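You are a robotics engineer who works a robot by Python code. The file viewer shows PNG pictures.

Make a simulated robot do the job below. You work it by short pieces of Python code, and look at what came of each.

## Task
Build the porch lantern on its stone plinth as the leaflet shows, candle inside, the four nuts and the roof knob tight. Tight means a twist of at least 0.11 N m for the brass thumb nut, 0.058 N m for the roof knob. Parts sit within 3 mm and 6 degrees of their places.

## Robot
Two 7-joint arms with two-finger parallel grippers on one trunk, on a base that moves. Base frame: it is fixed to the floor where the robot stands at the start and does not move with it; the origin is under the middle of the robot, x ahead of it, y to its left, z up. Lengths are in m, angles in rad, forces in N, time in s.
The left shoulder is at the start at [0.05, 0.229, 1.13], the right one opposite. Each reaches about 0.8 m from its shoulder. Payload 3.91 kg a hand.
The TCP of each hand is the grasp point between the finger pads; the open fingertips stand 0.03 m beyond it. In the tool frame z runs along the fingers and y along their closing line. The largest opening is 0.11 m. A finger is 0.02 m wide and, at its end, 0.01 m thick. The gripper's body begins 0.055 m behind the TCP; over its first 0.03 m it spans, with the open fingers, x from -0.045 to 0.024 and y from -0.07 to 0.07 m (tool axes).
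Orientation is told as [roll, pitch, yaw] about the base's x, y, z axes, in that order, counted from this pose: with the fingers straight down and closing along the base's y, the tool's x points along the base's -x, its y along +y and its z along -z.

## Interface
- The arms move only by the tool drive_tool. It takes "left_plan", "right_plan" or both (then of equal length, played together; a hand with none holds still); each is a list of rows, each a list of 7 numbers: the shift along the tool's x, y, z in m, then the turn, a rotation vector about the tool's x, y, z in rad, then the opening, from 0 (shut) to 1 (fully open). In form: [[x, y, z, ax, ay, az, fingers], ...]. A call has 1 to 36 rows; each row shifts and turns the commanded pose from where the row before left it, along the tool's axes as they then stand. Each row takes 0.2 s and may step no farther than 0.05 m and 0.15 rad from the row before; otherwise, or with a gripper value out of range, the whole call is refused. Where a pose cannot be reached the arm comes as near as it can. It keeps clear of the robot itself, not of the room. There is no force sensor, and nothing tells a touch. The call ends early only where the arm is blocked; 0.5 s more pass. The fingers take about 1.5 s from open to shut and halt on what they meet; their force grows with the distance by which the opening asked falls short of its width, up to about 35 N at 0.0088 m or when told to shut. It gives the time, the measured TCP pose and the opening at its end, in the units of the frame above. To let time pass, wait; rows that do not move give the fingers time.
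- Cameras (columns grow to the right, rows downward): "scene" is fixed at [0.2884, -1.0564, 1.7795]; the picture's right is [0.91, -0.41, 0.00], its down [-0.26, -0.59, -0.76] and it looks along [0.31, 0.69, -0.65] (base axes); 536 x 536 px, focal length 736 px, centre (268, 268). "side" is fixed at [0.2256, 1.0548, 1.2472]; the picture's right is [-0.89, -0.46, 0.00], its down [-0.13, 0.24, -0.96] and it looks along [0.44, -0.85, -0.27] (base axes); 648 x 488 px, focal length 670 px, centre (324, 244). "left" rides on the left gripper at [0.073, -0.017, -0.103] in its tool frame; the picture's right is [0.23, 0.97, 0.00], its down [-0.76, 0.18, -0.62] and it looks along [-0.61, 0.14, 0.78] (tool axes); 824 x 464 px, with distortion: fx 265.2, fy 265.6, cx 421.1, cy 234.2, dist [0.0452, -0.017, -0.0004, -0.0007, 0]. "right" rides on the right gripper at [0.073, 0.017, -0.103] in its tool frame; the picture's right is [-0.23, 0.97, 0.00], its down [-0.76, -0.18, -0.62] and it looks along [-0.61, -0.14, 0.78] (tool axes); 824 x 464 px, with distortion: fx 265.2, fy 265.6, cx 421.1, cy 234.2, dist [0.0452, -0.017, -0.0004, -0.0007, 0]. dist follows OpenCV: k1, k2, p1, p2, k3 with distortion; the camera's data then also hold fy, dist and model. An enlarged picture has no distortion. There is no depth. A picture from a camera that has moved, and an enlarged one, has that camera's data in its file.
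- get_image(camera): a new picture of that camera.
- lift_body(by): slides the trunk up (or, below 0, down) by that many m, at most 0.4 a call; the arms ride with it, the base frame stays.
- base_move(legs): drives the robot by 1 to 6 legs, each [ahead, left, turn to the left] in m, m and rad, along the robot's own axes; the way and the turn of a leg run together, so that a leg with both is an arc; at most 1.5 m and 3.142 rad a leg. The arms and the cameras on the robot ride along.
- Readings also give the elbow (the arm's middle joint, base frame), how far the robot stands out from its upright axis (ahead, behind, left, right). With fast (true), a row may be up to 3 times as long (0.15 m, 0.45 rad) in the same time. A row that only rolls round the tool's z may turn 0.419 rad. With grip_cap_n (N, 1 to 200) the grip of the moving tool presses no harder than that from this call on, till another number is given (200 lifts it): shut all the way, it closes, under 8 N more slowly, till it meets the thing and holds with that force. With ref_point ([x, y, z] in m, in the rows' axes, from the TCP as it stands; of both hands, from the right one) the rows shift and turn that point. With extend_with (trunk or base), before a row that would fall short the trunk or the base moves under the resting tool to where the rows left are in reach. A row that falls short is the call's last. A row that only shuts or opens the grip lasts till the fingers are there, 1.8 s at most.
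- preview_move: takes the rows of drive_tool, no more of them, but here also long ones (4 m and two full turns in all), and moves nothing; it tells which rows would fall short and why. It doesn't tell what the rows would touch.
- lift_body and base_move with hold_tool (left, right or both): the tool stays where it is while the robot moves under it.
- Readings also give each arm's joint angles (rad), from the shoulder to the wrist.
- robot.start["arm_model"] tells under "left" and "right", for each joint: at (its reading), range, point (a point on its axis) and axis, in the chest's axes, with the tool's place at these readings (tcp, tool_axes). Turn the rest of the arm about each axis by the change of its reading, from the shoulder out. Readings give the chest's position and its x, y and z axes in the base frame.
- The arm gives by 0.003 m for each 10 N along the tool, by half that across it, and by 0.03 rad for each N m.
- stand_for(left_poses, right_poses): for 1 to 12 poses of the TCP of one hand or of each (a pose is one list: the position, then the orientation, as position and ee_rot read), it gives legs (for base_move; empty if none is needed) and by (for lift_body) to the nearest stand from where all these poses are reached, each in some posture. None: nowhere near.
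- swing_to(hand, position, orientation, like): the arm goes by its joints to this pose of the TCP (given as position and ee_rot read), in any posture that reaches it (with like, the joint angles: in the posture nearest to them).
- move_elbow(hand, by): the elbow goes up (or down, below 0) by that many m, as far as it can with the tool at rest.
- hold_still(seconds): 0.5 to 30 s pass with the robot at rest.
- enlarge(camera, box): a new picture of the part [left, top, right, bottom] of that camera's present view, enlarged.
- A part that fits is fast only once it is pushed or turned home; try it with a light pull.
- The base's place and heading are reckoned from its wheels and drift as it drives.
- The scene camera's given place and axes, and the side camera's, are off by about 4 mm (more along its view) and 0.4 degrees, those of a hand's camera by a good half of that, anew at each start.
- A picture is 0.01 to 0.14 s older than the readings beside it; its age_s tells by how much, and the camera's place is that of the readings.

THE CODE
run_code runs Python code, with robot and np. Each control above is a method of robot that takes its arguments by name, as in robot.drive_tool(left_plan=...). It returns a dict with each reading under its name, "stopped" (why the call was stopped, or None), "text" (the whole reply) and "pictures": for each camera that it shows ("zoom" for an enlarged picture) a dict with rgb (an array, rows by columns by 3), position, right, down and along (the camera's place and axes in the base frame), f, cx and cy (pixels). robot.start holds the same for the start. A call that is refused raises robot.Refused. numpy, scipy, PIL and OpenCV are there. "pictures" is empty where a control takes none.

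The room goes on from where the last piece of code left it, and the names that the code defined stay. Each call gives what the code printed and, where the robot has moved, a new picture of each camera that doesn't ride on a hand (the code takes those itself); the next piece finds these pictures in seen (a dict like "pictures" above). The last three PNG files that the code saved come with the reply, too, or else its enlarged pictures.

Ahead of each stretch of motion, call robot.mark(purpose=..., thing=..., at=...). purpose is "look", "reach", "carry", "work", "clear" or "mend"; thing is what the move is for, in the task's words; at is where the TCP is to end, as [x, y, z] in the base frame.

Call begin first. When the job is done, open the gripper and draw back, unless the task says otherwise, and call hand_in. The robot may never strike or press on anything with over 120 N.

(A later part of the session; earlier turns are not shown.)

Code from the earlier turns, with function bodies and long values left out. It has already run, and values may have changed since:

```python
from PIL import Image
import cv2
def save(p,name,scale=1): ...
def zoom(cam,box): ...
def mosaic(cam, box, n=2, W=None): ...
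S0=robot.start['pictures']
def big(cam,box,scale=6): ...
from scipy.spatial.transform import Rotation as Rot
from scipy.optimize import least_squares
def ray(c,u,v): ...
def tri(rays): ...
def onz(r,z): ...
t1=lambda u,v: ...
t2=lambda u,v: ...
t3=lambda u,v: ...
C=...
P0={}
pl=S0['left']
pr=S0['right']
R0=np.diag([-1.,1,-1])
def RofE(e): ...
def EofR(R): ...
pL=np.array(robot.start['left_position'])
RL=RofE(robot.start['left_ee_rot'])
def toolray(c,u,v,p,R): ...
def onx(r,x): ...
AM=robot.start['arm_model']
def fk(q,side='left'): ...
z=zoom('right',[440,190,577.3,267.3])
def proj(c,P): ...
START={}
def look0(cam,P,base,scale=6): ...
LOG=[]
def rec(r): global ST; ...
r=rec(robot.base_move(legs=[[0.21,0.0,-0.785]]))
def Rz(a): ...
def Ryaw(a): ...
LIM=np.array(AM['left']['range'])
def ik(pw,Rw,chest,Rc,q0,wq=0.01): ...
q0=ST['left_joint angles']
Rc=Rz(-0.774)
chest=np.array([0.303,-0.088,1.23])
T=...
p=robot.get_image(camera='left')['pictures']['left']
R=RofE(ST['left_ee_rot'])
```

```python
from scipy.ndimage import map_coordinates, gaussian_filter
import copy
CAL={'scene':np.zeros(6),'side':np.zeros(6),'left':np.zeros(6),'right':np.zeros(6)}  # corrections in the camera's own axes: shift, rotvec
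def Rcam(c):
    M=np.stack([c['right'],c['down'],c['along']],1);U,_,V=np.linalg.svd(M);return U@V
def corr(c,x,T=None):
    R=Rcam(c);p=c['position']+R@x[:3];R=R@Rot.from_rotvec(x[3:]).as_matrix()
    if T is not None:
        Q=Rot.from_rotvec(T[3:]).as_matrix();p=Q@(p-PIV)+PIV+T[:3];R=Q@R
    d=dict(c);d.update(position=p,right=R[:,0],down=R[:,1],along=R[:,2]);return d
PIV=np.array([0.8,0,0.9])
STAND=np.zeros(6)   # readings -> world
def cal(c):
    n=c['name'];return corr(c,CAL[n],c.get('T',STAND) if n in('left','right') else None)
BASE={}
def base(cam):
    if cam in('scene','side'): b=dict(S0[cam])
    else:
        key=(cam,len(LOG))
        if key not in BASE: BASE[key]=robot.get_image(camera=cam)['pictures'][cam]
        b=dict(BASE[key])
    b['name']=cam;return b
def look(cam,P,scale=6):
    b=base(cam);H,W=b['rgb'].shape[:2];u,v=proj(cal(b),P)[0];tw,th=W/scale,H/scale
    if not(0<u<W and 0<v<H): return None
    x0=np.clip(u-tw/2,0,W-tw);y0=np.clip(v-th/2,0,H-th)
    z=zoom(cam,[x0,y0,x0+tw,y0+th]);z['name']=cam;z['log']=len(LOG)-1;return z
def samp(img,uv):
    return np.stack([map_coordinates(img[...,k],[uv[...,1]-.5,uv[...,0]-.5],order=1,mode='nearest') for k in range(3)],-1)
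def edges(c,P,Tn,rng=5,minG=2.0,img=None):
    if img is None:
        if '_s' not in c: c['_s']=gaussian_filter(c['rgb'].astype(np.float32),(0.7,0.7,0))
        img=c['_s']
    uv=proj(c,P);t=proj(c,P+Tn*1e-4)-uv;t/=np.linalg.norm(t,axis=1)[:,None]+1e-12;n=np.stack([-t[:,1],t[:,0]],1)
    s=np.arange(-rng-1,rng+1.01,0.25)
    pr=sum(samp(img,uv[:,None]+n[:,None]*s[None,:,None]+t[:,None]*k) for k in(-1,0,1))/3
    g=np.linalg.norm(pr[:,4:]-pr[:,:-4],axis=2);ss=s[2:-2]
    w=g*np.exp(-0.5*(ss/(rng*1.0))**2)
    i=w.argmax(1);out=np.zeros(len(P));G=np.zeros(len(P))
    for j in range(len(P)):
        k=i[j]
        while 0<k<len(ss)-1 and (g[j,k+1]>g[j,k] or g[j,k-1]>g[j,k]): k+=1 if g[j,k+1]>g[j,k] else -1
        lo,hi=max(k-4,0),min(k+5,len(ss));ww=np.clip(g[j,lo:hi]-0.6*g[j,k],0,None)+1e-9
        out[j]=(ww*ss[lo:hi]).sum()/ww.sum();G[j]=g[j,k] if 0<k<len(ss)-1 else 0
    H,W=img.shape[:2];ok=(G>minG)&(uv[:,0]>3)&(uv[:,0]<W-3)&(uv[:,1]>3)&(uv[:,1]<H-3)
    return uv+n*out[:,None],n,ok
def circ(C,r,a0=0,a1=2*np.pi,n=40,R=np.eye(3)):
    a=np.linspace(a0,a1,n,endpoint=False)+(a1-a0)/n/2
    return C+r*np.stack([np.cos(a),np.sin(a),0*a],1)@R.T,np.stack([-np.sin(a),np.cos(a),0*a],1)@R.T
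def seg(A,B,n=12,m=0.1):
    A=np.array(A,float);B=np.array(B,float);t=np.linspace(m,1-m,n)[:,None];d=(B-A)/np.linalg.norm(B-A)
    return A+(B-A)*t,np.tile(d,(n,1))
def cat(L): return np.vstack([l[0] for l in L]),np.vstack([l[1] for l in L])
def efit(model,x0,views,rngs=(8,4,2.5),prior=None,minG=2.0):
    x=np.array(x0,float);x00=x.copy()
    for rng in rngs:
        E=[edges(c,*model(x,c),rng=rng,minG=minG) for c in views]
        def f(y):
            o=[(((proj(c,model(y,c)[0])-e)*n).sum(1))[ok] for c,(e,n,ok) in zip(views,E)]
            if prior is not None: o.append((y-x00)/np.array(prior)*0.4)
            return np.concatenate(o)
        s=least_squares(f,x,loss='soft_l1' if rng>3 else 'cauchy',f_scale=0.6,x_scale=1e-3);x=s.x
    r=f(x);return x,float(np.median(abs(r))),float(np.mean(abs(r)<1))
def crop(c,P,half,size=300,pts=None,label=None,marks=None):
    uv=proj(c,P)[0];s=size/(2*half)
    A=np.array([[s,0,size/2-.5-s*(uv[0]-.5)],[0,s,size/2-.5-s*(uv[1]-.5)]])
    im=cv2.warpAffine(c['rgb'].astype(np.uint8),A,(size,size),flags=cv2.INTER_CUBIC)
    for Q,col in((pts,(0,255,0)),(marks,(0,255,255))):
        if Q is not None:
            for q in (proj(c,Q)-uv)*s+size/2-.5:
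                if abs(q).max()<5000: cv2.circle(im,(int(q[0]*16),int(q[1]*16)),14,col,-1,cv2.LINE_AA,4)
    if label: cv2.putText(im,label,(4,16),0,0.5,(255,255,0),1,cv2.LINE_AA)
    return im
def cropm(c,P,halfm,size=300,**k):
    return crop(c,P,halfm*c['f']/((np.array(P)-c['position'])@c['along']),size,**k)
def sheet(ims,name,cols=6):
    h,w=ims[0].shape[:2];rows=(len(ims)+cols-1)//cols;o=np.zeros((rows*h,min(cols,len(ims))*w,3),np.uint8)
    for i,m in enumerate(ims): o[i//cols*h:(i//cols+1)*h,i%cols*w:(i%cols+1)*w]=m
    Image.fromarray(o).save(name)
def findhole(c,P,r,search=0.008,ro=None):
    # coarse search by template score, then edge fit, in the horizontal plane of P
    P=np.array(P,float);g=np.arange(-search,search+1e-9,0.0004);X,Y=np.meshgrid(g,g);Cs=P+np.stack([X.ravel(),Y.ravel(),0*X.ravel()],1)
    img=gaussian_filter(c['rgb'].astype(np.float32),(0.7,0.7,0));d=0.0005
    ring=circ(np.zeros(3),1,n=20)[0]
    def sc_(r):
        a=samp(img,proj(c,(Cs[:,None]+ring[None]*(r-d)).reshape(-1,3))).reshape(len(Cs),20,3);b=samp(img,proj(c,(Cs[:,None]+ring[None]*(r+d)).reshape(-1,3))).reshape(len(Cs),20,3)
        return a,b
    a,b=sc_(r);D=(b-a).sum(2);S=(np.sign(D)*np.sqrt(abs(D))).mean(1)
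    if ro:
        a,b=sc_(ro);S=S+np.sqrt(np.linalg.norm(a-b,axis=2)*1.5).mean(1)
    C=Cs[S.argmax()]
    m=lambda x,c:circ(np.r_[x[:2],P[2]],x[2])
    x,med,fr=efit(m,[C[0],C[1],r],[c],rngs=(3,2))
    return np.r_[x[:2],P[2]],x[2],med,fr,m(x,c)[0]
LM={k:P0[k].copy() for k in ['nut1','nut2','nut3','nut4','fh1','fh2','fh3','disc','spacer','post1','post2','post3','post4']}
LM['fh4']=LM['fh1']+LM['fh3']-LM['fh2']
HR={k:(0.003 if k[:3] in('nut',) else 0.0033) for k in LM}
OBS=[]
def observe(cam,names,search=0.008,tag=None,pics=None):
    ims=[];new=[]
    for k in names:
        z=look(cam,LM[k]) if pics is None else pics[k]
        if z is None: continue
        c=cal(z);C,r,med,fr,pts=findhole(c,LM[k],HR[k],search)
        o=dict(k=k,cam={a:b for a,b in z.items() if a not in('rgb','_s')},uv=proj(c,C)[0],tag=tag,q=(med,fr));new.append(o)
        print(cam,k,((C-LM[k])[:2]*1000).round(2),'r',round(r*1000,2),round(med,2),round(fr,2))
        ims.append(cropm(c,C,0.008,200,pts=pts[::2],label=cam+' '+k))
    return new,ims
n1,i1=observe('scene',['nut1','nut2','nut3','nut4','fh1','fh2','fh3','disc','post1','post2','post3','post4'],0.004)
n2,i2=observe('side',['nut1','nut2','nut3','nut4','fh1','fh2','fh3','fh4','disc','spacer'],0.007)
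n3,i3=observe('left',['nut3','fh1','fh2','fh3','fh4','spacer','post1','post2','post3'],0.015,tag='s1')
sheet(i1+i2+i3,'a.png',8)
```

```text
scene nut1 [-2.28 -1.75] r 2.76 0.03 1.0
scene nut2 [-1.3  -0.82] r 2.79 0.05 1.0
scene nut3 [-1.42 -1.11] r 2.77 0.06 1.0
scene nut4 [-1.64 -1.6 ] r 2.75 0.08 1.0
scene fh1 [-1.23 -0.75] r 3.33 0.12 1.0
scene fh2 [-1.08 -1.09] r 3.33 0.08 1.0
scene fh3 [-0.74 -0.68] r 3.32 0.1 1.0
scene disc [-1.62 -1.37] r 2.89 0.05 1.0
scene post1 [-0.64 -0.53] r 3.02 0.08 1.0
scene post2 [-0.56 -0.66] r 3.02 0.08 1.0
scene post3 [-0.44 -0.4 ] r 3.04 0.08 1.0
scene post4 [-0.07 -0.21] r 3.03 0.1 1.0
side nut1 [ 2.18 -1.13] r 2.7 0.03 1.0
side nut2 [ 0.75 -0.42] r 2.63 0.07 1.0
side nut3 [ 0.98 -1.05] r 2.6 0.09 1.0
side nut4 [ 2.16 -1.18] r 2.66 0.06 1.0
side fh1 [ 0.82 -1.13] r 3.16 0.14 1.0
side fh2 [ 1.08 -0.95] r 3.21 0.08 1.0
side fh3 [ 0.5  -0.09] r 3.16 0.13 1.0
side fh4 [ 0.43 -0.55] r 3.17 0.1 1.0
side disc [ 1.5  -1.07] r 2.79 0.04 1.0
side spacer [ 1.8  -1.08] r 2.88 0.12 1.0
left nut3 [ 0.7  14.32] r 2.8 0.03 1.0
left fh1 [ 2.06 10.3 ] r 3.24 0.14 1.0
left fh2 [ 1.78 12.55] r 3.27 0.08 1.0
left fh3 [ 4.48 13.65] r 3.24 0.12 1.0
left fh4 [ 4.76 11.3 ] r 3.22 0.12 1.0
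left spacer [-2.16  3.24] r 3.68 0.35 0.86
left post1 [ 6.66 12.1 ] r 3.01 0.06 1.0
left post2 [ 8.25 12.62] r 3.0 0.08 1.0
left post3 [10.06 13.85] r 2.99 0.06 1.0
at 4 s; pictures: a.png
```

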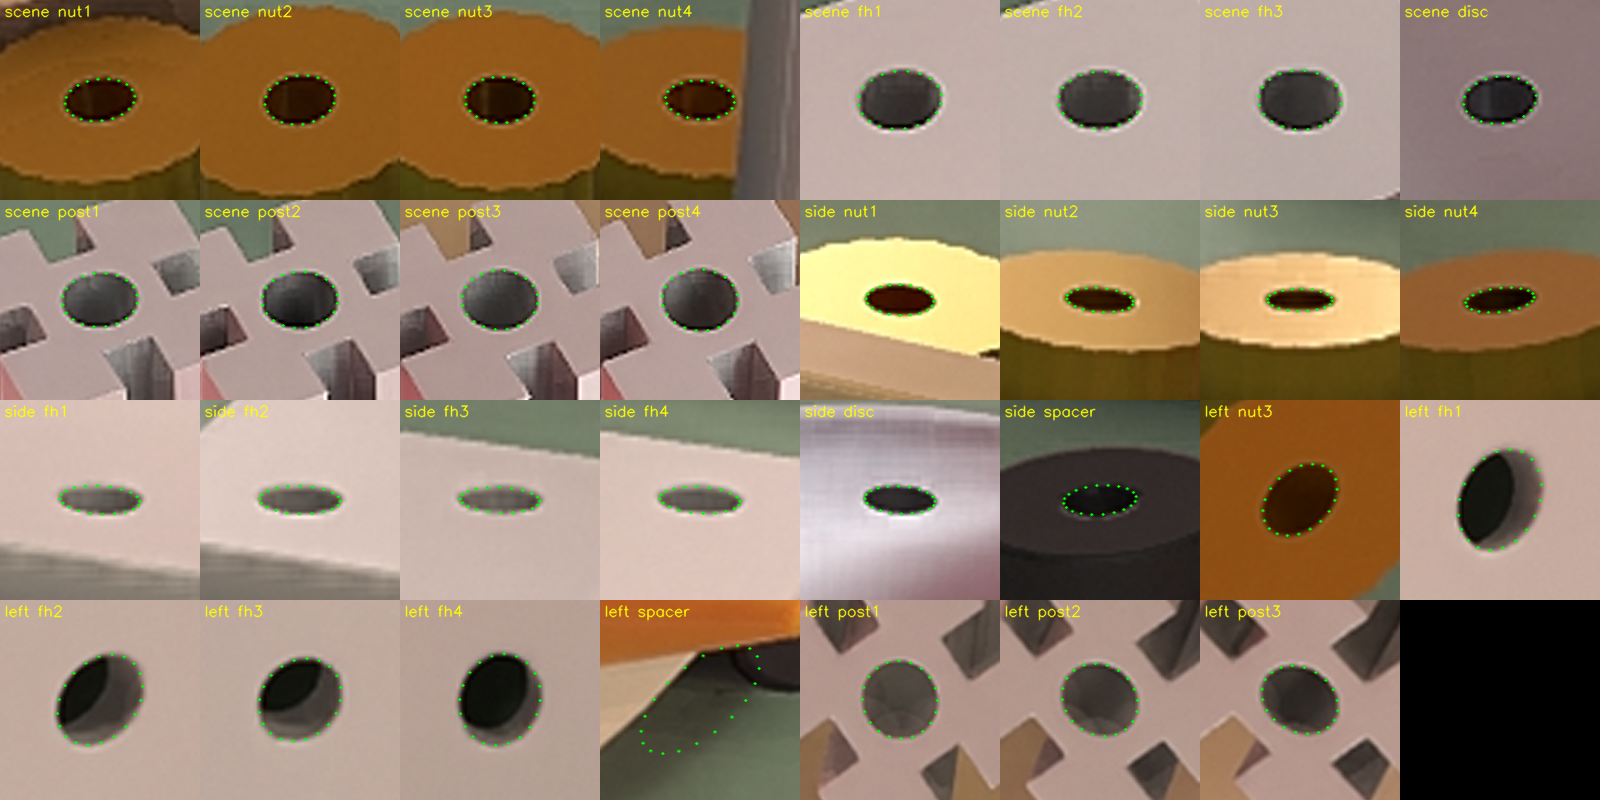

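```python
OBS+=n1+n2+[o for o in n3 if o['k']!='spacer']
for k,z in START.items(): z['name']='left' if k[0]=='L' else 'right'; z['log']=-1
n4,i4=observe('left',['nut1','nut2','disc'],0.012,tag='s0',pics={k:START['L'+k] for k in ['nut1','nut2','disc']})
n5,i5=observe('right',['nut1','fh1','fh2','fh4'],0.012,tag='s0',pics={'nut1':START['Rnut1'],'fh1':START['Rfh1'],'fh2':START['Rfh1'],'fh4':START['Rfh1']})
sheet(i4+i5,'a.png',8)
ims=[]
for cam in ['scene','side']:
    for k in ['rodA','rodB','rodC','rodD']:
        z=look(cam,P0[k]);ims.append(cropm(cal(z),P0[k]-[0,0,0.008],0.015,400,label=cam+k))
for k in ['rodC','rodD']:
    P=P0[k]+[0,0.013,0];z=look('left',P);ims.append(cropm(cal(z),P-[0,0,0.008],0.015,400,label=k))
P=P0['rodC']+[0,0.015,-0.15];z=look('left',P);ims.append(cropm(cal(z),P,0.025,400,label='socket'))
P=np.array([1.039,0.026,0.8]);z=look('left',P);ims.append(cropm(cal(z),P,0.03,400,label='knob'))
P=P0['cup']+[0.004,0.013,0];z=look('left',P);ims.append(cropm(cal(z),P,0.035,400,label='cup'))
P=P0['post1']+[0.007,0.012,0];z=look('left',P);ims.append(cropm(cal(z),P,0.018,400,label='post'))
P=P0['recess']+[0.0,0.016,0];z=look('left',P);ims.append(cropm(cal(z),P,0.04,400,label='recess'))
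P=np.array([1.039,0.006,0.8]);z=look('side',P);ims.append(cropm(cal(z),P,0.025,400,label='knob'))
sheet(ims,'b.png',4)
```

```text
left nut1 [0.26 0.29] r 2.78 0.05 1.0
left nut2 [-0.51  3.43] r 2.78 0.03 1.0
left disc [-0.27  1.55] r 2.89 0.03 1.0
right nut1 [1.8  1.87] r 2.8 0.03 1.0
right fh1 [2.15 1.24] r 3.3 0.07 1.0
right fh2 [2.39 0.91] r 3.13 0.04 1.0
right fh4 [2.2  1.45] r 3.3 0.08 1.0
at 4 s; pictures: a.png, b.png
```

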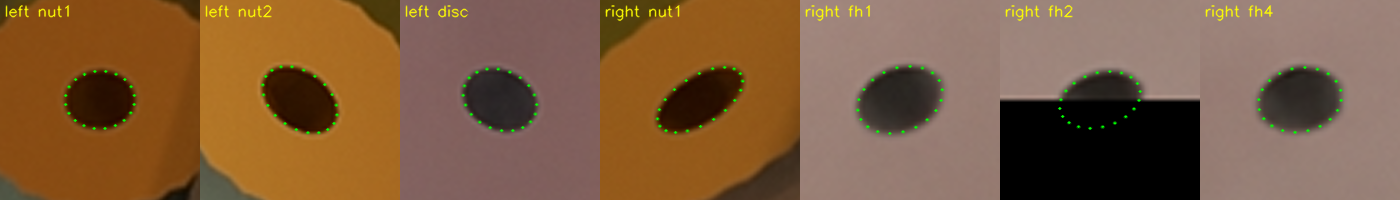

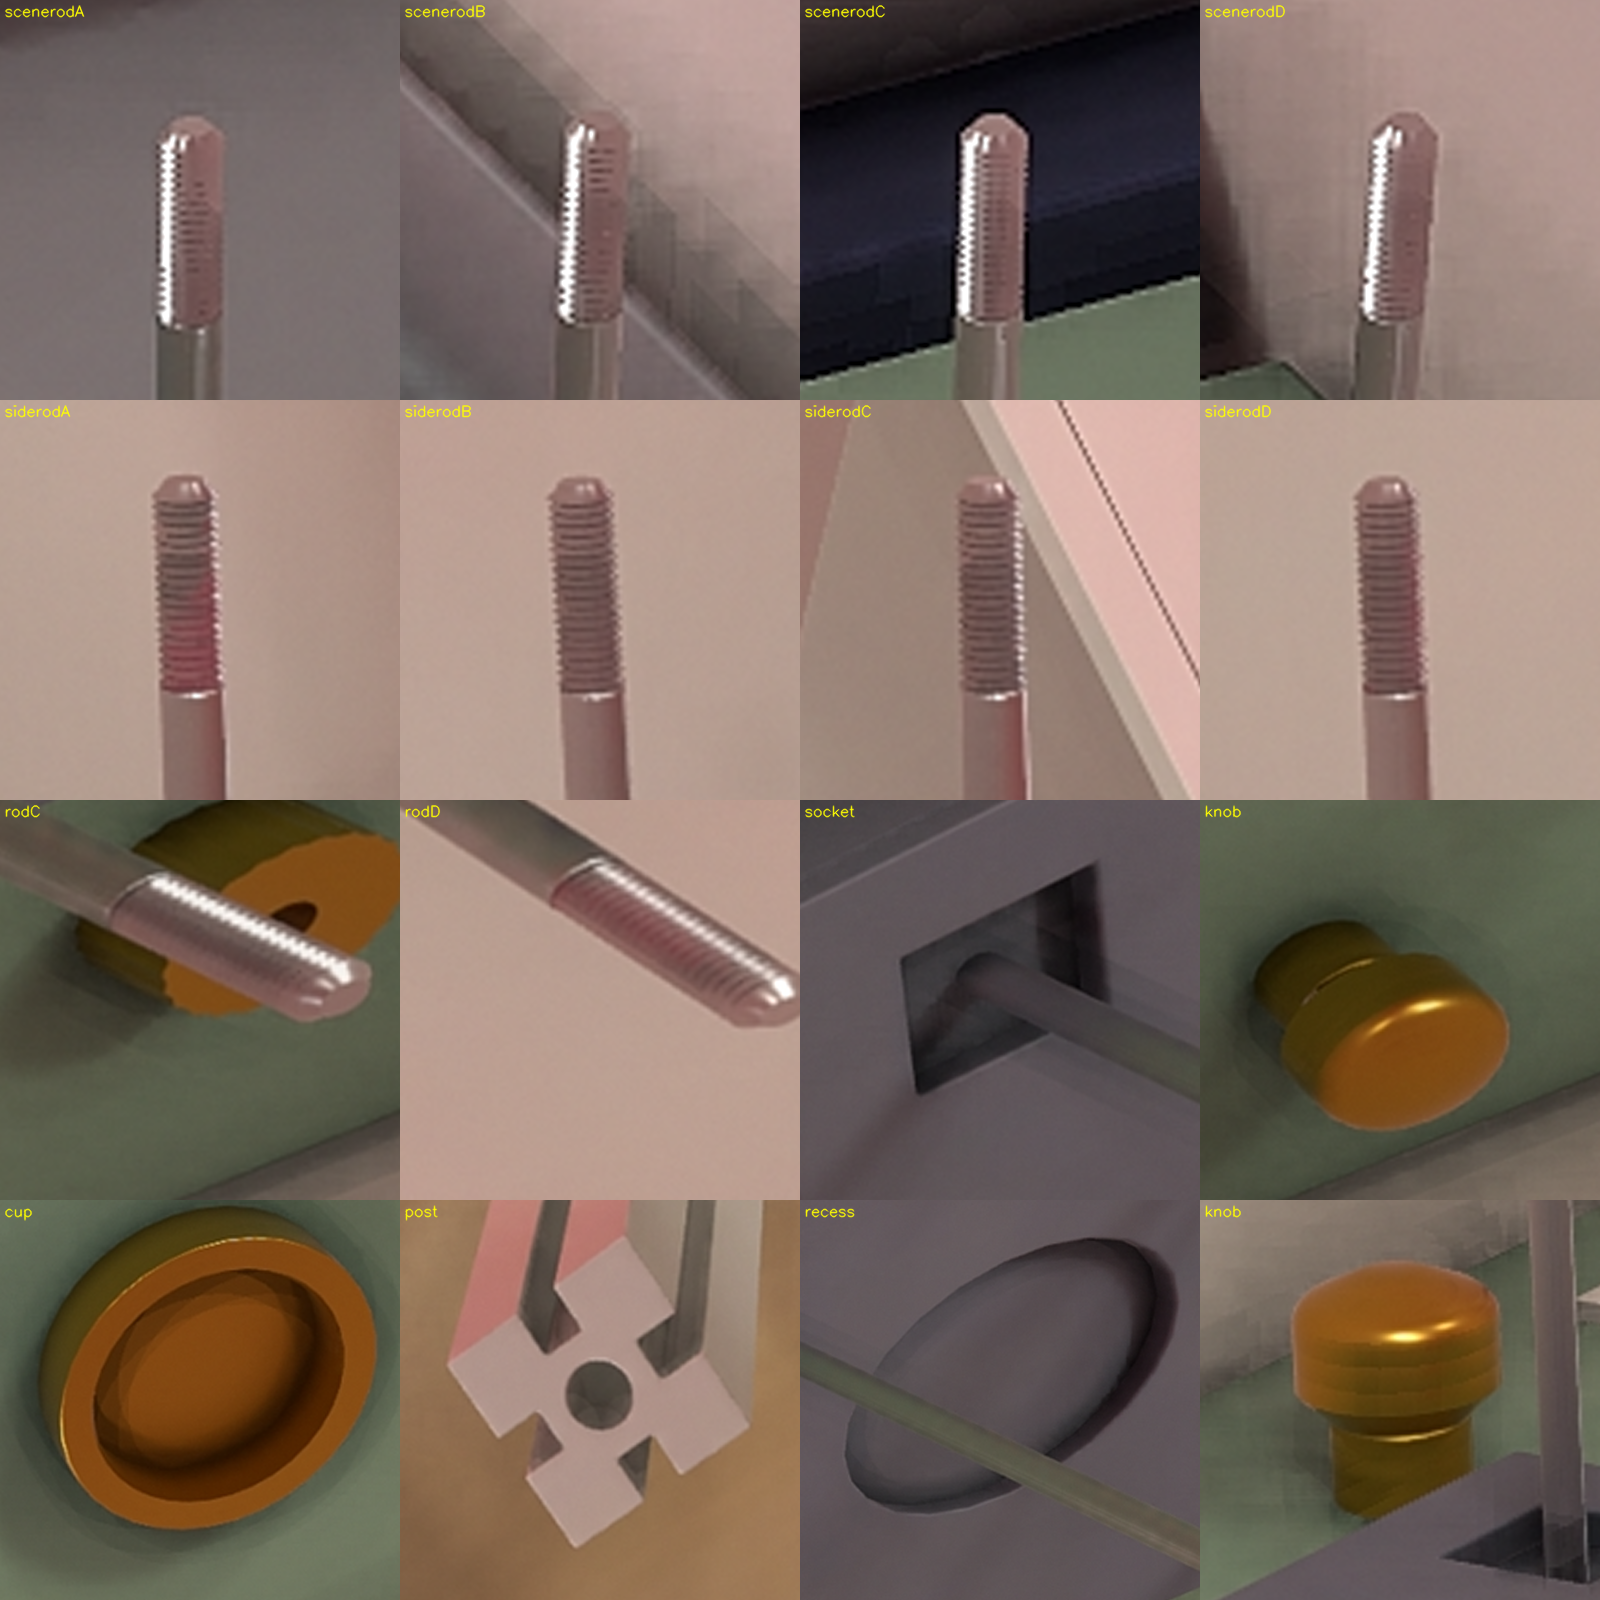

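```python
OBS+=n4+[o for o in n5 if o['k']!='fh2']
EZ=np.array([0,0,1.])
def vdirs(c,P):
    d=np.array(P)-c['position'];d[2]=0;d/=np.linalg.norm(d);return d,np.array([d[1],-d[0],0])
def cyl(c,P,r,z0,z1,n=12,m=0.05):
    d,s=vdirs(c,P);D=np.linalg.norm((np.array(P)-c['position'])[:2]);k=min(r/D,0.99);e=np.sqrt(1-k*k)
    return cat([seg(P+sg*s*r*e-d*r*k+EZ*z0,P+sg*s*r*e-d*r*k+EZ*z1,n,m) for sg in(-1,1)])
def arc(c,P,r,far=True,half=1.2,n=14):
    d,s=vdirs(c,P);a=np.arctan2(d[1],d[0])+(0 if far else np.pi);return circ(np.array(P),r,a-half,a+half,n)
def rodmodel(c,P,L=0.04,dr=0):
    L_=[cyl(c,P,0.0024+dr,-0.015,-0.004,10),arc(c,P,0.0015+dr,True,0.8,7),arc(c,P-EZ*0.0162,0.0024+dr,False,0.9,6)]
    if L>0.02: L_.append(cyl(c,P,0.0025+dr,-L,-0.019,12))
    return cat(L_)
def findrod(c,P,search=0.004,L=0.04):
    P=np.array(P,float);d,s=vdirs(c,P);best=None
    img=gaussian_filter(c['rgb'].astype(np.float32),(1,1,0));G=np.sqrt(np.sqrt((np.gradient(img,axis=0)**2+np.gradient(img,axis=1)**2).sum(2)))
    M=rodmodel(c,P,L)[0];wt=np.ones(len(M));wt[20:27]=3
    for a in np.arange(-search,search+1e-9,0.0003):
        for b in np.arange(-search,search+1e-9,0.0003):
            uv=proj(c,M+s*a+EZ*b);v=(map_coordinates(G,[uv[:,1]-.5,uv[:,0]-.5],order=1)*wt).sum()
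            if best is None or v>best[0]: best=(v,a,b)
    m=lambda x,c:rodmodel(c,P+s*x[0]+EZ*x[1],L,x[2])
    x,med,fr=efit(m,[best[1],best[2],0],[c],rngs=(2.5,2),prior=[1,1,0.0002])
    return P+s*x[0]+EZ*x[1],x[2],med,fr,m(x,c)[0]
for k in 'ABCD': LM['rod'+k]=P0['rod'+k]-[0,0,0.0004]
LM['stud']=P0['stud'].copy()
def observe(cam,names,search=0.004,tag=None,pics=None,off=0,L=0.04):
    ims=[];new=[]
    for k in names:
        P=LM[k]+off;isrod=k[:3] in('rod','stu')
        z=look(cam,P-EZ*0.01*isrod) if pics is None else pics[k]
        if z is None: continue
        c=cal(z)
        if isrod: C,r,med,fr,pts=findrod(c,P,search,L if k[:3]=='rod' else 0)
        else: C,r,med,fr,pts=findhole(c,P,HR[k],search)
        o=dict(k=k,cam={a:b for a,b in z.items() if a not in('rgb','_s')},uv=proj(c,C)[0],tag=tag,q=(med,fr));new.append(o)
        print(cam,k,((C-LM[k])*1000).round(2),'r',round(r*1000,2),round(med,2),round(fr,2))
        ims.append(cropm(c,C-EZ*0.009*isrod,0.014 if isrod else 0.008,200,pts=pts[::1 if isrod else 2],label=cam+' '+k))
    return new,ims
for k in HR: HR[k]={'nu':0.00275,'fh':0.00325,'di':0.00287,'sp':0.00287,'po':0.003}[k[:2]]
RODS=['rodA','rodB','rodC','rodD']
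n1,i1=observe('scene',RODS,0.003)
n2,i2=observe('side',RODS,0.003)
n3,i3=observe('left',['rodC','rodD'],0.005,tag='s1',off=np.array([0,0.015,0]))
sheet([cv2.resize(i,None,fx=1.5,fy=1.5) for i in i1+i2+i3],'a.png',5)
```

```text
scene rodA [-0.56  0.26 -1.32] r -0.08 0.1 1.0
scene rodB [-0.23  0.13 -2.43] r -0.06 0.14 0.89
scene rodC [-0.48  0.24 -0.91] r -0.06 0.14 1.0
scene rodD [ 0.11 -0.06 -0.84] r -0.1 0.2 0.98
side rodA [0.78 0.56 1.88] r -0.25 0.21 1.0
side rodB [0.78 0.65 1.77] r -0.2 0.13 1.0
side rodC [ 0.68  0.44 -0.33] r -0.27 0.16 0.96
side rodD [0.59 0.45 1.7 ] r -0.22 0.16 1.0
left rodC [-1.29 16.65 -3.88] r -0.07 0.46 0.7
left rodD [-2.04 18.3  -0.07] r -0.02 0.18 0.95
at 4 s; pictures: a.png
```

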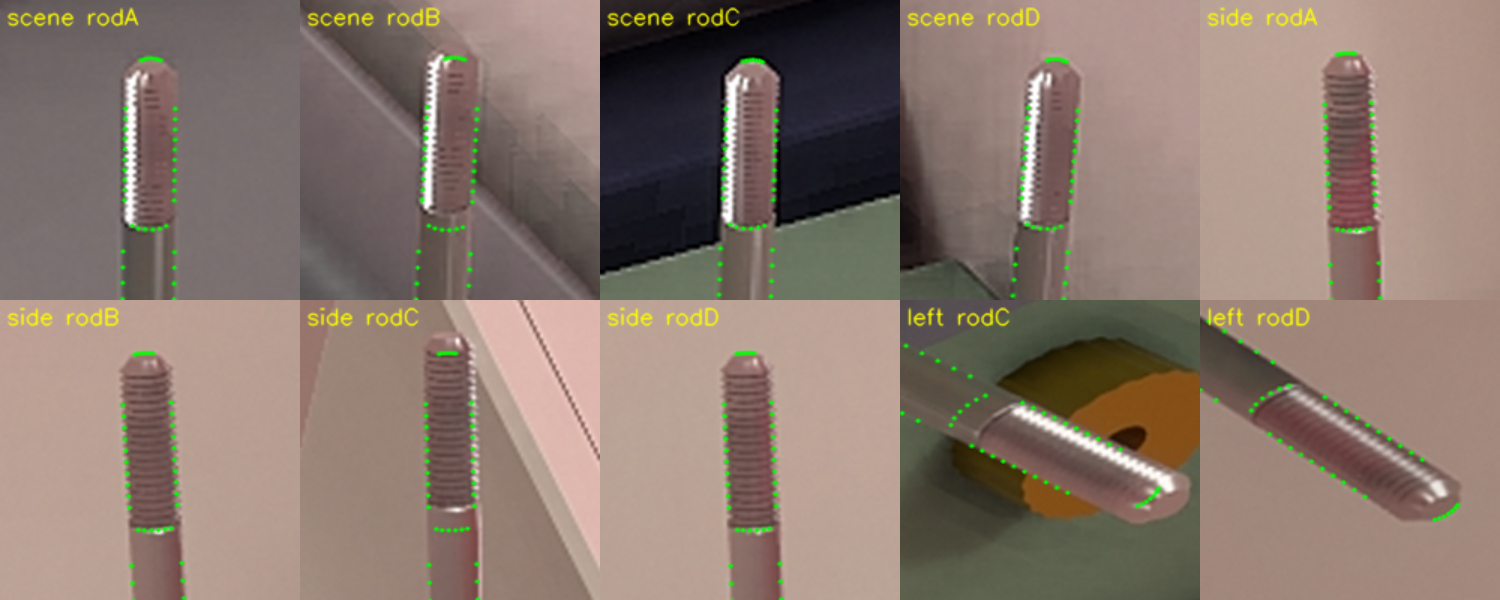

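```python
a,ia=observe('scene',['rodB'],0.0003,off=np.array([-0.0002,0.0001,-0.001]))
b,ib=observe('side',['rodC'],0.0003,off=np.array([0.0007,0.0004,0.0017]))
c_,ic=observe('left',['rodC'],0.0003,tag='s1',off=np.array([-0.0013,0.0166,-0.0005]))
sheet(ia+ib+ic,'a.png')
OBS+=[o for o in n1 if o['k']!='rodB']+[o for o in n2 if o['k']!='rodC']+[o for o in n3 if o['k']!='rodC']+a+b+c_
LM['spacer'][2]=0.795
STANDS={'s0':np.zeros(6),'s1':np.zeros(6)}
VIEWERR={}
def bundle(verbose=True,sp=0.0003,sr=0.0008):
    global STAND
    ks=sorted({o['k'] for o in OBS});tags=sorted({o['tag'] for o in OBS if o['tag']});vs=sorted({(o['cam']['name'],o['cam']['log']) for o in OBS if o['tag']})
    cams=['scene','side','left','right']
    x0=np.concatenate([CAL[c] for c in cams]+[STANDS.get(t,np.zeros(6)) for t in tags]+[VIEWERR.get(v,np.zeros(6)) for v in vs]+[LM[k] for k in ks])
    n1=24;n2=n1+6*len(tags);n3=n2+6*len(vs)
    Rn=np.array([Rcam(o['cam']) for o in OBS]);pn=np.array([o['cam']['position'] for o in OBS])
    xy=np.array([[(o['uv'][0]-o['cam']['cx'])/o['cam']['f'],(o['uv'][1]-o['cam']['cy'])/o['cam']['f']] for o in OBS])
    ic=np.array([cams.index(o['cam']['name']) for o in OBS]);it=np.array([tags.index(o['tag']) if o['tag'] else -1 for o in OBS]);iv=np.array([vs.index((o['cam']['name'],o['cam']['log'])) if o['tag'] else -1 for o in OBS]);ik_=np.array([ks.index(o['k']) for o in OBS])
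    sg=np.array([0.0002 if o['k'][:3] in('rod','stu') else 0.0001 for o in OBS])
    def res(x,full=False):
        Cc=x[:24].reshape(4,6);Ts=np.vstack([x[n1:n2].reshape(-1,6),np.zeros(6)]);V=np.vstack([x[n2:n3].reshape(-1,6),np.zeros(6)]);X=x[n3:].reshape(-1,3)
        cc=Cc[ic]+V[iv];p=pn+np.einsum('nij,nj->ni',Rn,cc[:,:3]);R=Rn@Rot.from_rotvec(cc[:,3:]).as_matrix()
        Q=Rot.from_rotvec(Ts[it][:,3:]).as_matrix();p=np.einsum('nij,nj->ni',Q,p-PIV)+PIV+Ts[it][:,:3];R=Q@R
        Y=np.einsum('nji,nj->ni',R,X[ik_]-p);e=(Y[:,:2]-xy*Y[:,2:])/np.sqrt(1+(xy**2).sum(1))[:,None]**.5
        if full: return e
        o=[(e/sg[:,None]).ravel(),(Cc[:2]/[.004,.004,.007,.007,.007,.007]).ravel(),(Cc[2:]/[.0022,.0022,.003,.004,.004,.004]).ravel(),(V[:-1]/([sp]*3+[sr]*3)).ravel()]
        for t,T in zip(tags,Ts): o.append(T/([.0003]*3+[.0005]*3 if t=='s0' else [.03,.03,.0003,.0005,.0005,.03]))
        D=dict(zip(ks,X))
        for g in ['nut','fh','post','rod']:
            zz=np.array([D[k][2] for k in ks if k.startswith(g)]);o.append((zz-zz.mean())/0.00005)
        for q in [['rodA','rodB','rodD','rodC'],['fh1','fh2','fh3','fh4']]:
            o.append([(np.linalg.norm(D[q[i]]-D[q[i-1]])-np.linalg.norm(D[q[i-1]]-D[q[i-2]]))/0.00005 for i in range(4)]+[(np.linalg.norm(D[q[0]]-D[q[2]])-np.linalg.norm(D[q[1]]-D[q[3]]))/0.00005])
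        o.append([(np.linalg.norm(D['rodA']-D['rodD'])-np.linalg.norm(D['fh1']-D['fh3']))/0.00005])
        o.append((X-x0[n3:].reshape(-1,3)).ravel()/0.05)
        if 'spacer' in D: o.append([(D['spacer'][2]-D['nut3'][2])/0.001])
        return np.concatenate(o)
    s=least_squares(res,x0,x_scale=1e-3,loss='soft_l1',f_scale=2.0);x=s.x
    sd_=np.sqrt(np.diag(np.linalg.inv(s.jac.T@s.jac)))
    for i,c in enumerate(cams): CAL[c]=x[6*i:6*i+6].copy()
    for i,t in enumerate(tags): STANDS[t]=x[n1+6*i:n1+6*i+6].copy()
    for i,v in enumerate(vs): VIEWERR[v]=x[n2+6*i:n2+6*i+6].copy()
    for i,k in enumerate(ks): LM[k]=x[n3+3*i:n3+3*i+3].copy()
    STAND=STANDS[CUR]
    e=res(x,True)*1000
    print('rms mm',np.sqrt((e**2).mean()).round(3),'worst',[(OBS[i]['cam']['name'],OBS[i]['cam']['log'],OBS[i]['k'],e[i].round(2)) for i in np.argsort(-abs(e).max(1))[:3]])
    if verbose:
        for i,c in enumerate(cams): print(c,(CAL[c]*1000).round(2),'+-',(sd_[6*i:6*i+6]*1000).round(2))
        for t in tags: print(t,(STANDS[t]*1000).round(2))
        for v in vs: print(v,(VIEWERR[v]*1000).round(2))
        for k in ks: print(k,LM[k])
        print('pitch',np.linalg.norm(LM['rodA']-LM['rodB']))
CUR='s1'
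bundle()
```

```text
scene rodB [-0.23  0.11 -0.58] r -0.04 0.15 1.0
side rodC [0.71 0.41 1.84] r -0.28 0.25 0.93
left rodC [-1.28 16.58 -1.15] r -0.17 0.32 0.88
rms mm 0.033 worst [('scene', 1, 'rodA', array([ 0.07, -0.12])), ('scene', 1, 'rodB', array([-0.1,  0.1])), ('left', 1, 'rodD', array([-0.06,  0.09]))]
scene [-0.65 -0.73 -2.67 -0.7   2.95  3.35] +- [2.8  2.04 4.15 0.66 1.63 1.41]
side [ 3.49  2.44 -0.42  0.26 -4.05  0.05] +- [2.98 2.03 3.92 0.58 1.97 0.63]
left [-0.24  2.06 -0.74  3.45 -1.04 -1.63] +- [1.69 1.7  1.87 1.35 1.83 1.73]
right [ 0.19 -0.8   1.4   0.88 -2.85  0.96] +- [1.69 1.77 1.95 3.22 2.51 1.81]
s0 [ 0.02  0.01  0.02 -0.02 -0.   -0.04]
s1 [  2.78 -16.3   -0.01   0.06   0.08 -28.31]
('left', -1) [-0.    0.04 -0.01 -0.13 -0.03 -0.08]
('left', 1) [-0.   -0.    0.01  0.26 -0.01  0.02]
('right', -1) [ 0.   -0.01  0.01  0.03 -0.11  0.04]
disc [0.5761 0.0547 0.7909]
fh1 [ 0.6002 -0.086   0.7897]
fh2 [ 0.6998 -0.0799  0.7897]
fh3 [ 0.7059 -0.1795  0.7897]
fh4 [ 0.6063 -0.1856  0.7897]
nut1 [0.5671 0.2138 0.7929]
nut2 [ 0.5302 -0.0668  0.7929]
nut3 [ 0.7805 -0.0572  0.7929]
nut4 [1.0412 0.2027 0.7929]
post1 [ 0.5843 -0.2771  0.9247]
post2 [ 0.5857 -0.345   0.9247]
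post3 [ 0.5871 -0.4129  0.9248]
post4 [ 0.5885 -0.4808  0.9247]
rodA [0.8668 0.1685 0.9611]
rodB [0.9667 0.1703 0.9611]
rodC [0.8686 0.0687 0.9611]
rodD [0.9685 0.0705 0.9611]
spacer [0.8375 0.2319 0.7929]
pitch 0.0998639525223689
at 4 s; pictures: a.png
```

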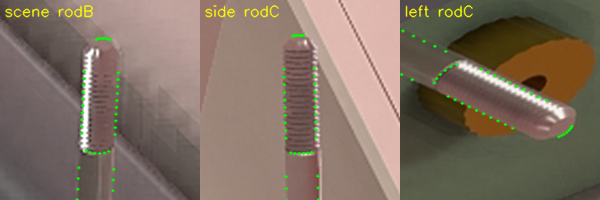

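```python
def r2w(p,R=None,T=None):
    T=STAND if T is None else T;Q=Rot.from_rotvec(T[3:]).as_matrix();pw=Q@(np.array(p)-PIV)+PIV+T[:3]
    return pw if R is None else (pw,Q@R)
def w2r(p,R=None):
    Q=Rot.from_rotvec(STAND[3:]).as_matrix();pr_=Q.T@(np.array(p)-PIV-STAND[:3])+PIV
    return pr_ if R is None else (pr_,Q.T@R)
def fx(n): return cal(base(n))
P1={}
for k,(a,b) in C.items():
    p,e=tri([ray(fx('scene'),*a),ray(fx('side'),*b)]);P1[k]=p
    if k not in LM: print(k,p,round(e[0]*2000,1))
def views(P,cams=('scene','side','left'),scale=6):
    return [cal(z) for z in (look(c,P,scale) for c in cams) if z is not None]
def show(V,P,half,model=None,x=None,size=400,marks=None):
    return [cropm(c,P,half,size,pts=None if model is None else model(x,c)[0],label=c['name'],marks=marks) for c in V]
ims=[]
V=views(P1['cup'],scale=5)
def mcup(x,c): return cat([circ(x[:3],x[3]),circ(x[:3],x[4]),cyl(c,x[:3],x[3],-0.012,-0.002,5),arc(c,x[:3]-EZ*x[5],x[3],False)])
x,med,fr=efit(mcup,np.r_[P1['cup'],0.0243,0.019,0.016],V);print('cup',x,med,fr);ims+=show(V,x[:3],0.035,mcup,x);XCUP=x
V=views(P1['recess'],scale=5)
def mrec(x,c): return cat([circ(x[:3],x[3],n=60),arc(c,x[:3]-EZ*x[4],x[3],True,0.9)])
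x,med,fr=efit(mrec,np.r_[P1['recess'],0.025,0.004],V,rngs=(5,3,2));print('recess',x,med,fr);ims+=show(V,x[:3],0.035,mrec,x);XREC=x
Pc=P1['flame']-EZ*0.05
V=views(Pc,scale=4)
def mcan(x,c): return cat([cyl(c,x[:3],x[3],0.008,x[4]-0.008),arc(c,x[:3]+EZ*0.001,x[3]-0.0003,False),arc(c,x[:3]+EZ*(x[4]-0.001),x[3]-0.0007,True,1.2)])
x,med,fr=efit(mcan,np.r_[P1['flame'][:2],0.781,0.0175,0.072],V,rngs=(12,6,3));print('candle',x,med,fr);ims+=show(V,Pc,0.06,mcan,x);XCAN=x
sheet(ims,'a.png',3)
print((LM['rodA']+LM['rodB']+LM['rodC']+LM['rodD'])/4)
print('chest world',r2w(ST['chest position']),ST['robot x, y, heading'][2]+STAND[5])
```

```text
flame [0.7859 0.1561 0.8741] 0.3
plA [0.8416 0.1922 0.8106] 0.2
plB [0.9912 0.1951 0.8101] 0.4
plD [0.9935 0.0465 0.8103] 0.5
recess [0.9178 0.1193 0.8107] 0.1
cup [ 0.7945 -0.1409  0.798 ] 0.8
blueN [ 0.6907 -0.278   0.9181] 0.3
blueF [ 0.7781 -0.276   0.9171] 0.5
pinkN [ 0.6919 -0.3459  0.9181] 0.0
pinkF [ 0.7794 -0.3439  0.9173] 0.2
greenN [ 0.6934 -0.4133  0.9182] 0.1
greenF [ 0.7809 -0.4118  0.9175] 0.4
yelN [ 0.6949 -0.4816  0.9181] 0.5
yelF [ 0.7823 -0.4795  0.9169] 0.2
brdNL [ 0.5439 -0.2436  0.7894] 0.2
brdNR [ 0.5501 -0.5178  0.7893] 0.5
fc1 [ 0.5866 -0.0743  0.789 ] 0.3
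fc2 [ 0.712  -0.0668  0.7899] 0.3
fc3 [ 0.7194 -0.1921  0.7892] 0.6
leafL [ 0.8782 -0.0706  0.7857] 0.7
cup [ 0.7946 -0.1403  0.7978  0.0267  0.0213  0.0154] 0.27259799019819764 0.9340277777777778
recess [0.9189 0.1192 0.8102 0.0269 0.0044] 0.5741681222557143 0.718562874251497
candle [0.7859 0.1559 0.7823 0.02   0.0698] 0.17696216966170614 0.9144736842105263
[0.9177 0.1195 0.9611]
chest world [ 0.1874 -0.078   1.2299] -0.8023070518722043
at 4 s; pictures: a.png
```

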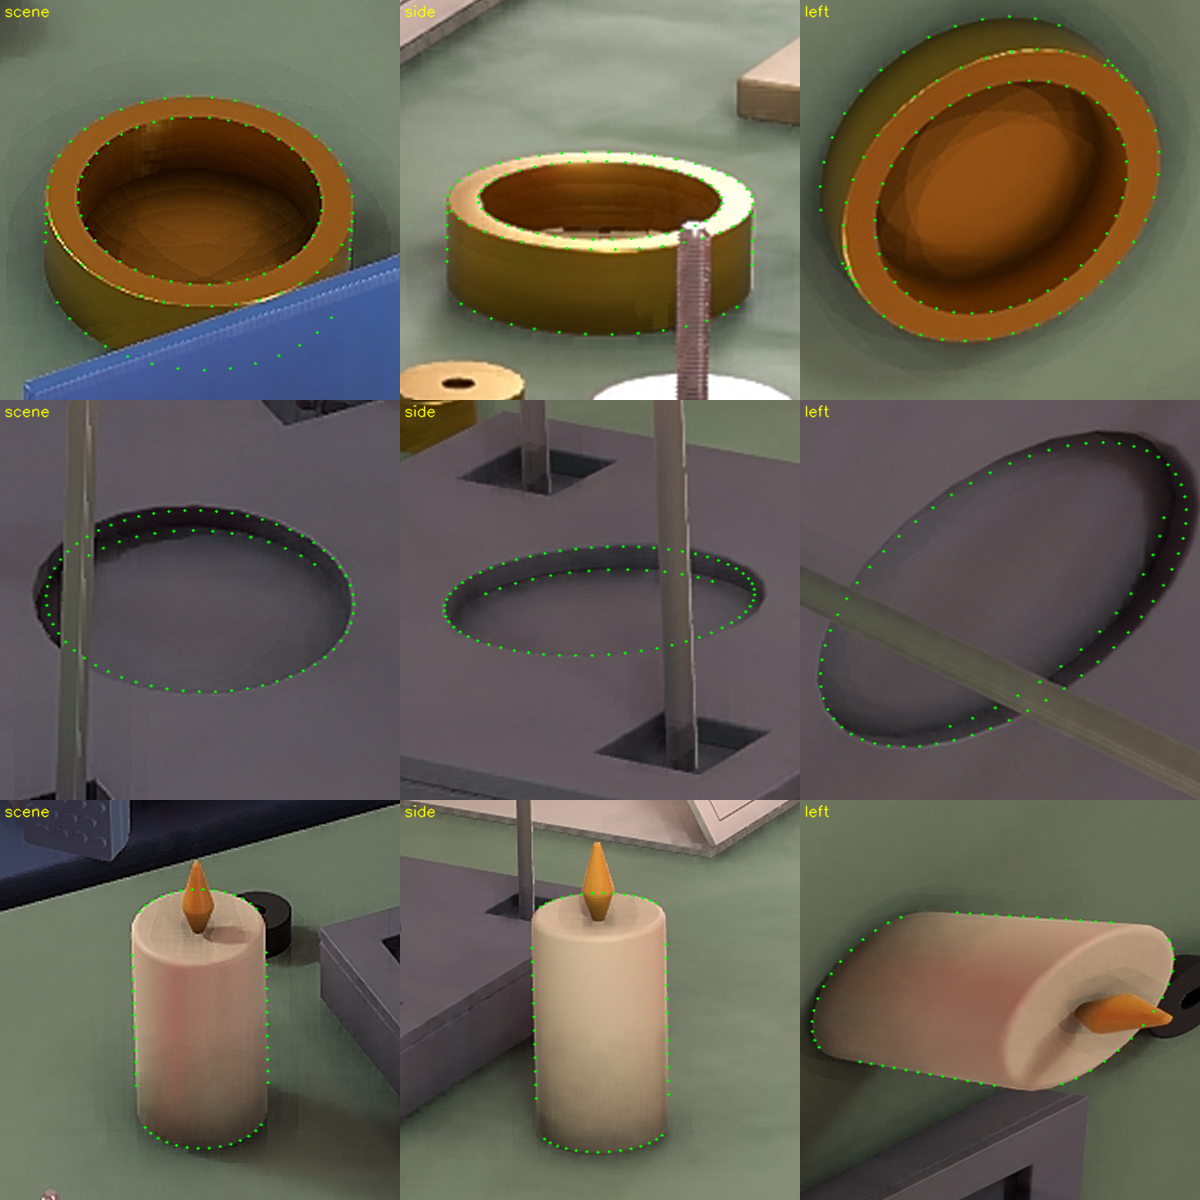

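```python
def poly(pts,n=6,m=0.15,closed=True):
    pts=np.array(pts);N=len(pts);return cat([seg(pts[i],pts[(i+1)%N],n,m) for i in range(N if closed else N-1)])
def postoutline(a,w,b):
    q=[(a,-a),(a,-w),(b,-w),(b,w),(a,w)];o=[]
    for k in range(4): o+=[Rz(k*np.pi/2)@np.array([u,v,0]) for u,v in q]
    return np.array(o)
def mposttop(x,c): return poly(postoutline(x[4],x[5],x[6])@Rz(x[3]).T+x[:3],3,0.25)
ims=[];POST={}
for k in ['post1','post2','post3','post4']:
    V=views(LM[k],('scene','left') if k!='post4' else ('scene',))
    x,med,fr=efit(mposttop,np.r_[LM[k],0.021,0.009,0.0022,0.005],V,rngs=(2.5,2),prior=[.0002,.0002,.0001,1,1,1,1]);print(k,x,med,fr);POST[k]=x;ims+=show(V[-1:],x[:3],0.016,mposttop,x,300)
PC=(LM['rodA']+LM['rodB']+LM['rodC']+LM['rodD'])/4
d=(LM['rodB']-LM['rodA']+LM['rodD']-LM['rodC']);e=(LM['rodA']-LM['rodC']+LM['rodB']-LM['rodD'])
PYAW=(np.arctan2(d[1],d[0])+np.arctan2(-e[0],e[1]))/2;print('plinth yaw',PYAW)
def msock(x,c): return poly(np.array([[1,1,0],[-1,1,0],[-1,-1,0],[1,-1,0]])*x[4]@Rz(x[3]).T+x[:3],8)
for k in RODS:
    P=np.r_[LM[k][:2],0.8105];V=views(P)
    x,med,fr=efit(msock,np.r_[P,PYAW,0.01],V,rngs=(3,2));print(k,x,(x[:2]-P[:2])*1000,med,fr);ims+=show(V[1:2],P,0.018,msock,x,300)
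sheet(ims,'a.png',4)
# panes: x = centre of top edge, yaw, lean (about the pane's long axis), half width, half thickness, height
def paneR(x): return Rz(x[3])@Rot.from_rotvec([x[4],0,0]).as_matrix()
def mpane(x,c,hw=None):
    R=paneR(x);W,t,H=x[5],x[6],0.128;o=R.T@(c['position']-x[:3]);sy=np.sign(o[1]);sx=np.sign(o[0])
    f=lambda a,b,z:x[:3]+R@np.array([a,b,z])
    L=[seg(f(-W,-sy*t,0),f(W,-sy*t,0),14),seg(f(-sx*W,sy*t,0),f(-sx*W,sy*t,-0.1),14),seg(f(sx*W,-sy*t,0),f(sx*W,-sy*t,-0.1),14)]
    return cat(L)
PANE={};ims=[]
for k in ['blue','pink','green','yel']:
    P=(P1[k+'N']+P1[k+'F'])/2;V=views(P-EZ*0.05,scale=4)
    x,med,fr=efit(mpane,np.r_[P,0.022,0,0.0437,0.0015],V,rngs=(4,2.5,2));print(k,x,med,fr);PANE[k]=x;ims+=show(V,P-EZ*0.05,0.075,mpane,x,400)
sheet(ims,'b.png',3)
KEEP={k:views(LM[k],('scene','side')) for k in ['nut1','nut2','nut3','nut4','disc','spacer','stud']}
```

```text
post1 [ 0.5843 -0.2771  0.9247  0.0207  0.0099  0.0021  0.0054] 0.11826163748743321 1.0
post2 [ 0.5857 -0.3451  0.9248  0.021   0.0099  0.0021  0.0055] 0.1240322372068301 1.0
post3 [ 0.5872 -0.413   0.9248  0.0208  0.0099  0.0021  0.0054] 0.18411581256294907 0.9920634920634921
post4 [ 0.5885 -0.4809  0.9247  0.0067 -0.0008  0.0021  0.0055] 0.18491770629922882 0.8717948717948718
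plinth yaw 0.018174296682662086
rodA [0.8666 0.1685 0.8107 0.017  0.0106] [-0.2251 -0.0026] 0.22496364378839626 0.978494623655914
rodB [0.9665 0.1704 0.8107 0.0152 0.0106] [-0.1847  0.0571] 0.26958163385804895 1.0
rodC [0.8684 0.0686 0.8107 0.0196 0.0106] [-0.2151 -0.0221] 0.17282328078300627 0.9404761904761905
rodD [0.9683 0.0705 0.8107 0.0179 0.0106] [-0.1814  0.0251] 0.1587044780704337 0.9888888888888889
blue [ 0.7341 -0.2767  0.917   0.0211  0.018   0.0434  0.0014] 0.18653765694549349 0.9761904761904762
pink [ 0.7355 -0.3452  0.918   0.0198  0.0282  0.0436  0.0013] 0.12782780981253317 1.0
green [ 0.7369 -0.4131  0.9166  0.0179  0.0275  0.0428  0.0022] 0.1268585678777718 0.9911504424778761
yel [ 0.7384 -0.4808  0.9167  0.0199  0.0262  0.0429  0.002 ] 0.1442928530983526 0.9911504424778761
at 4 s; pictures: a.png, b.png
```

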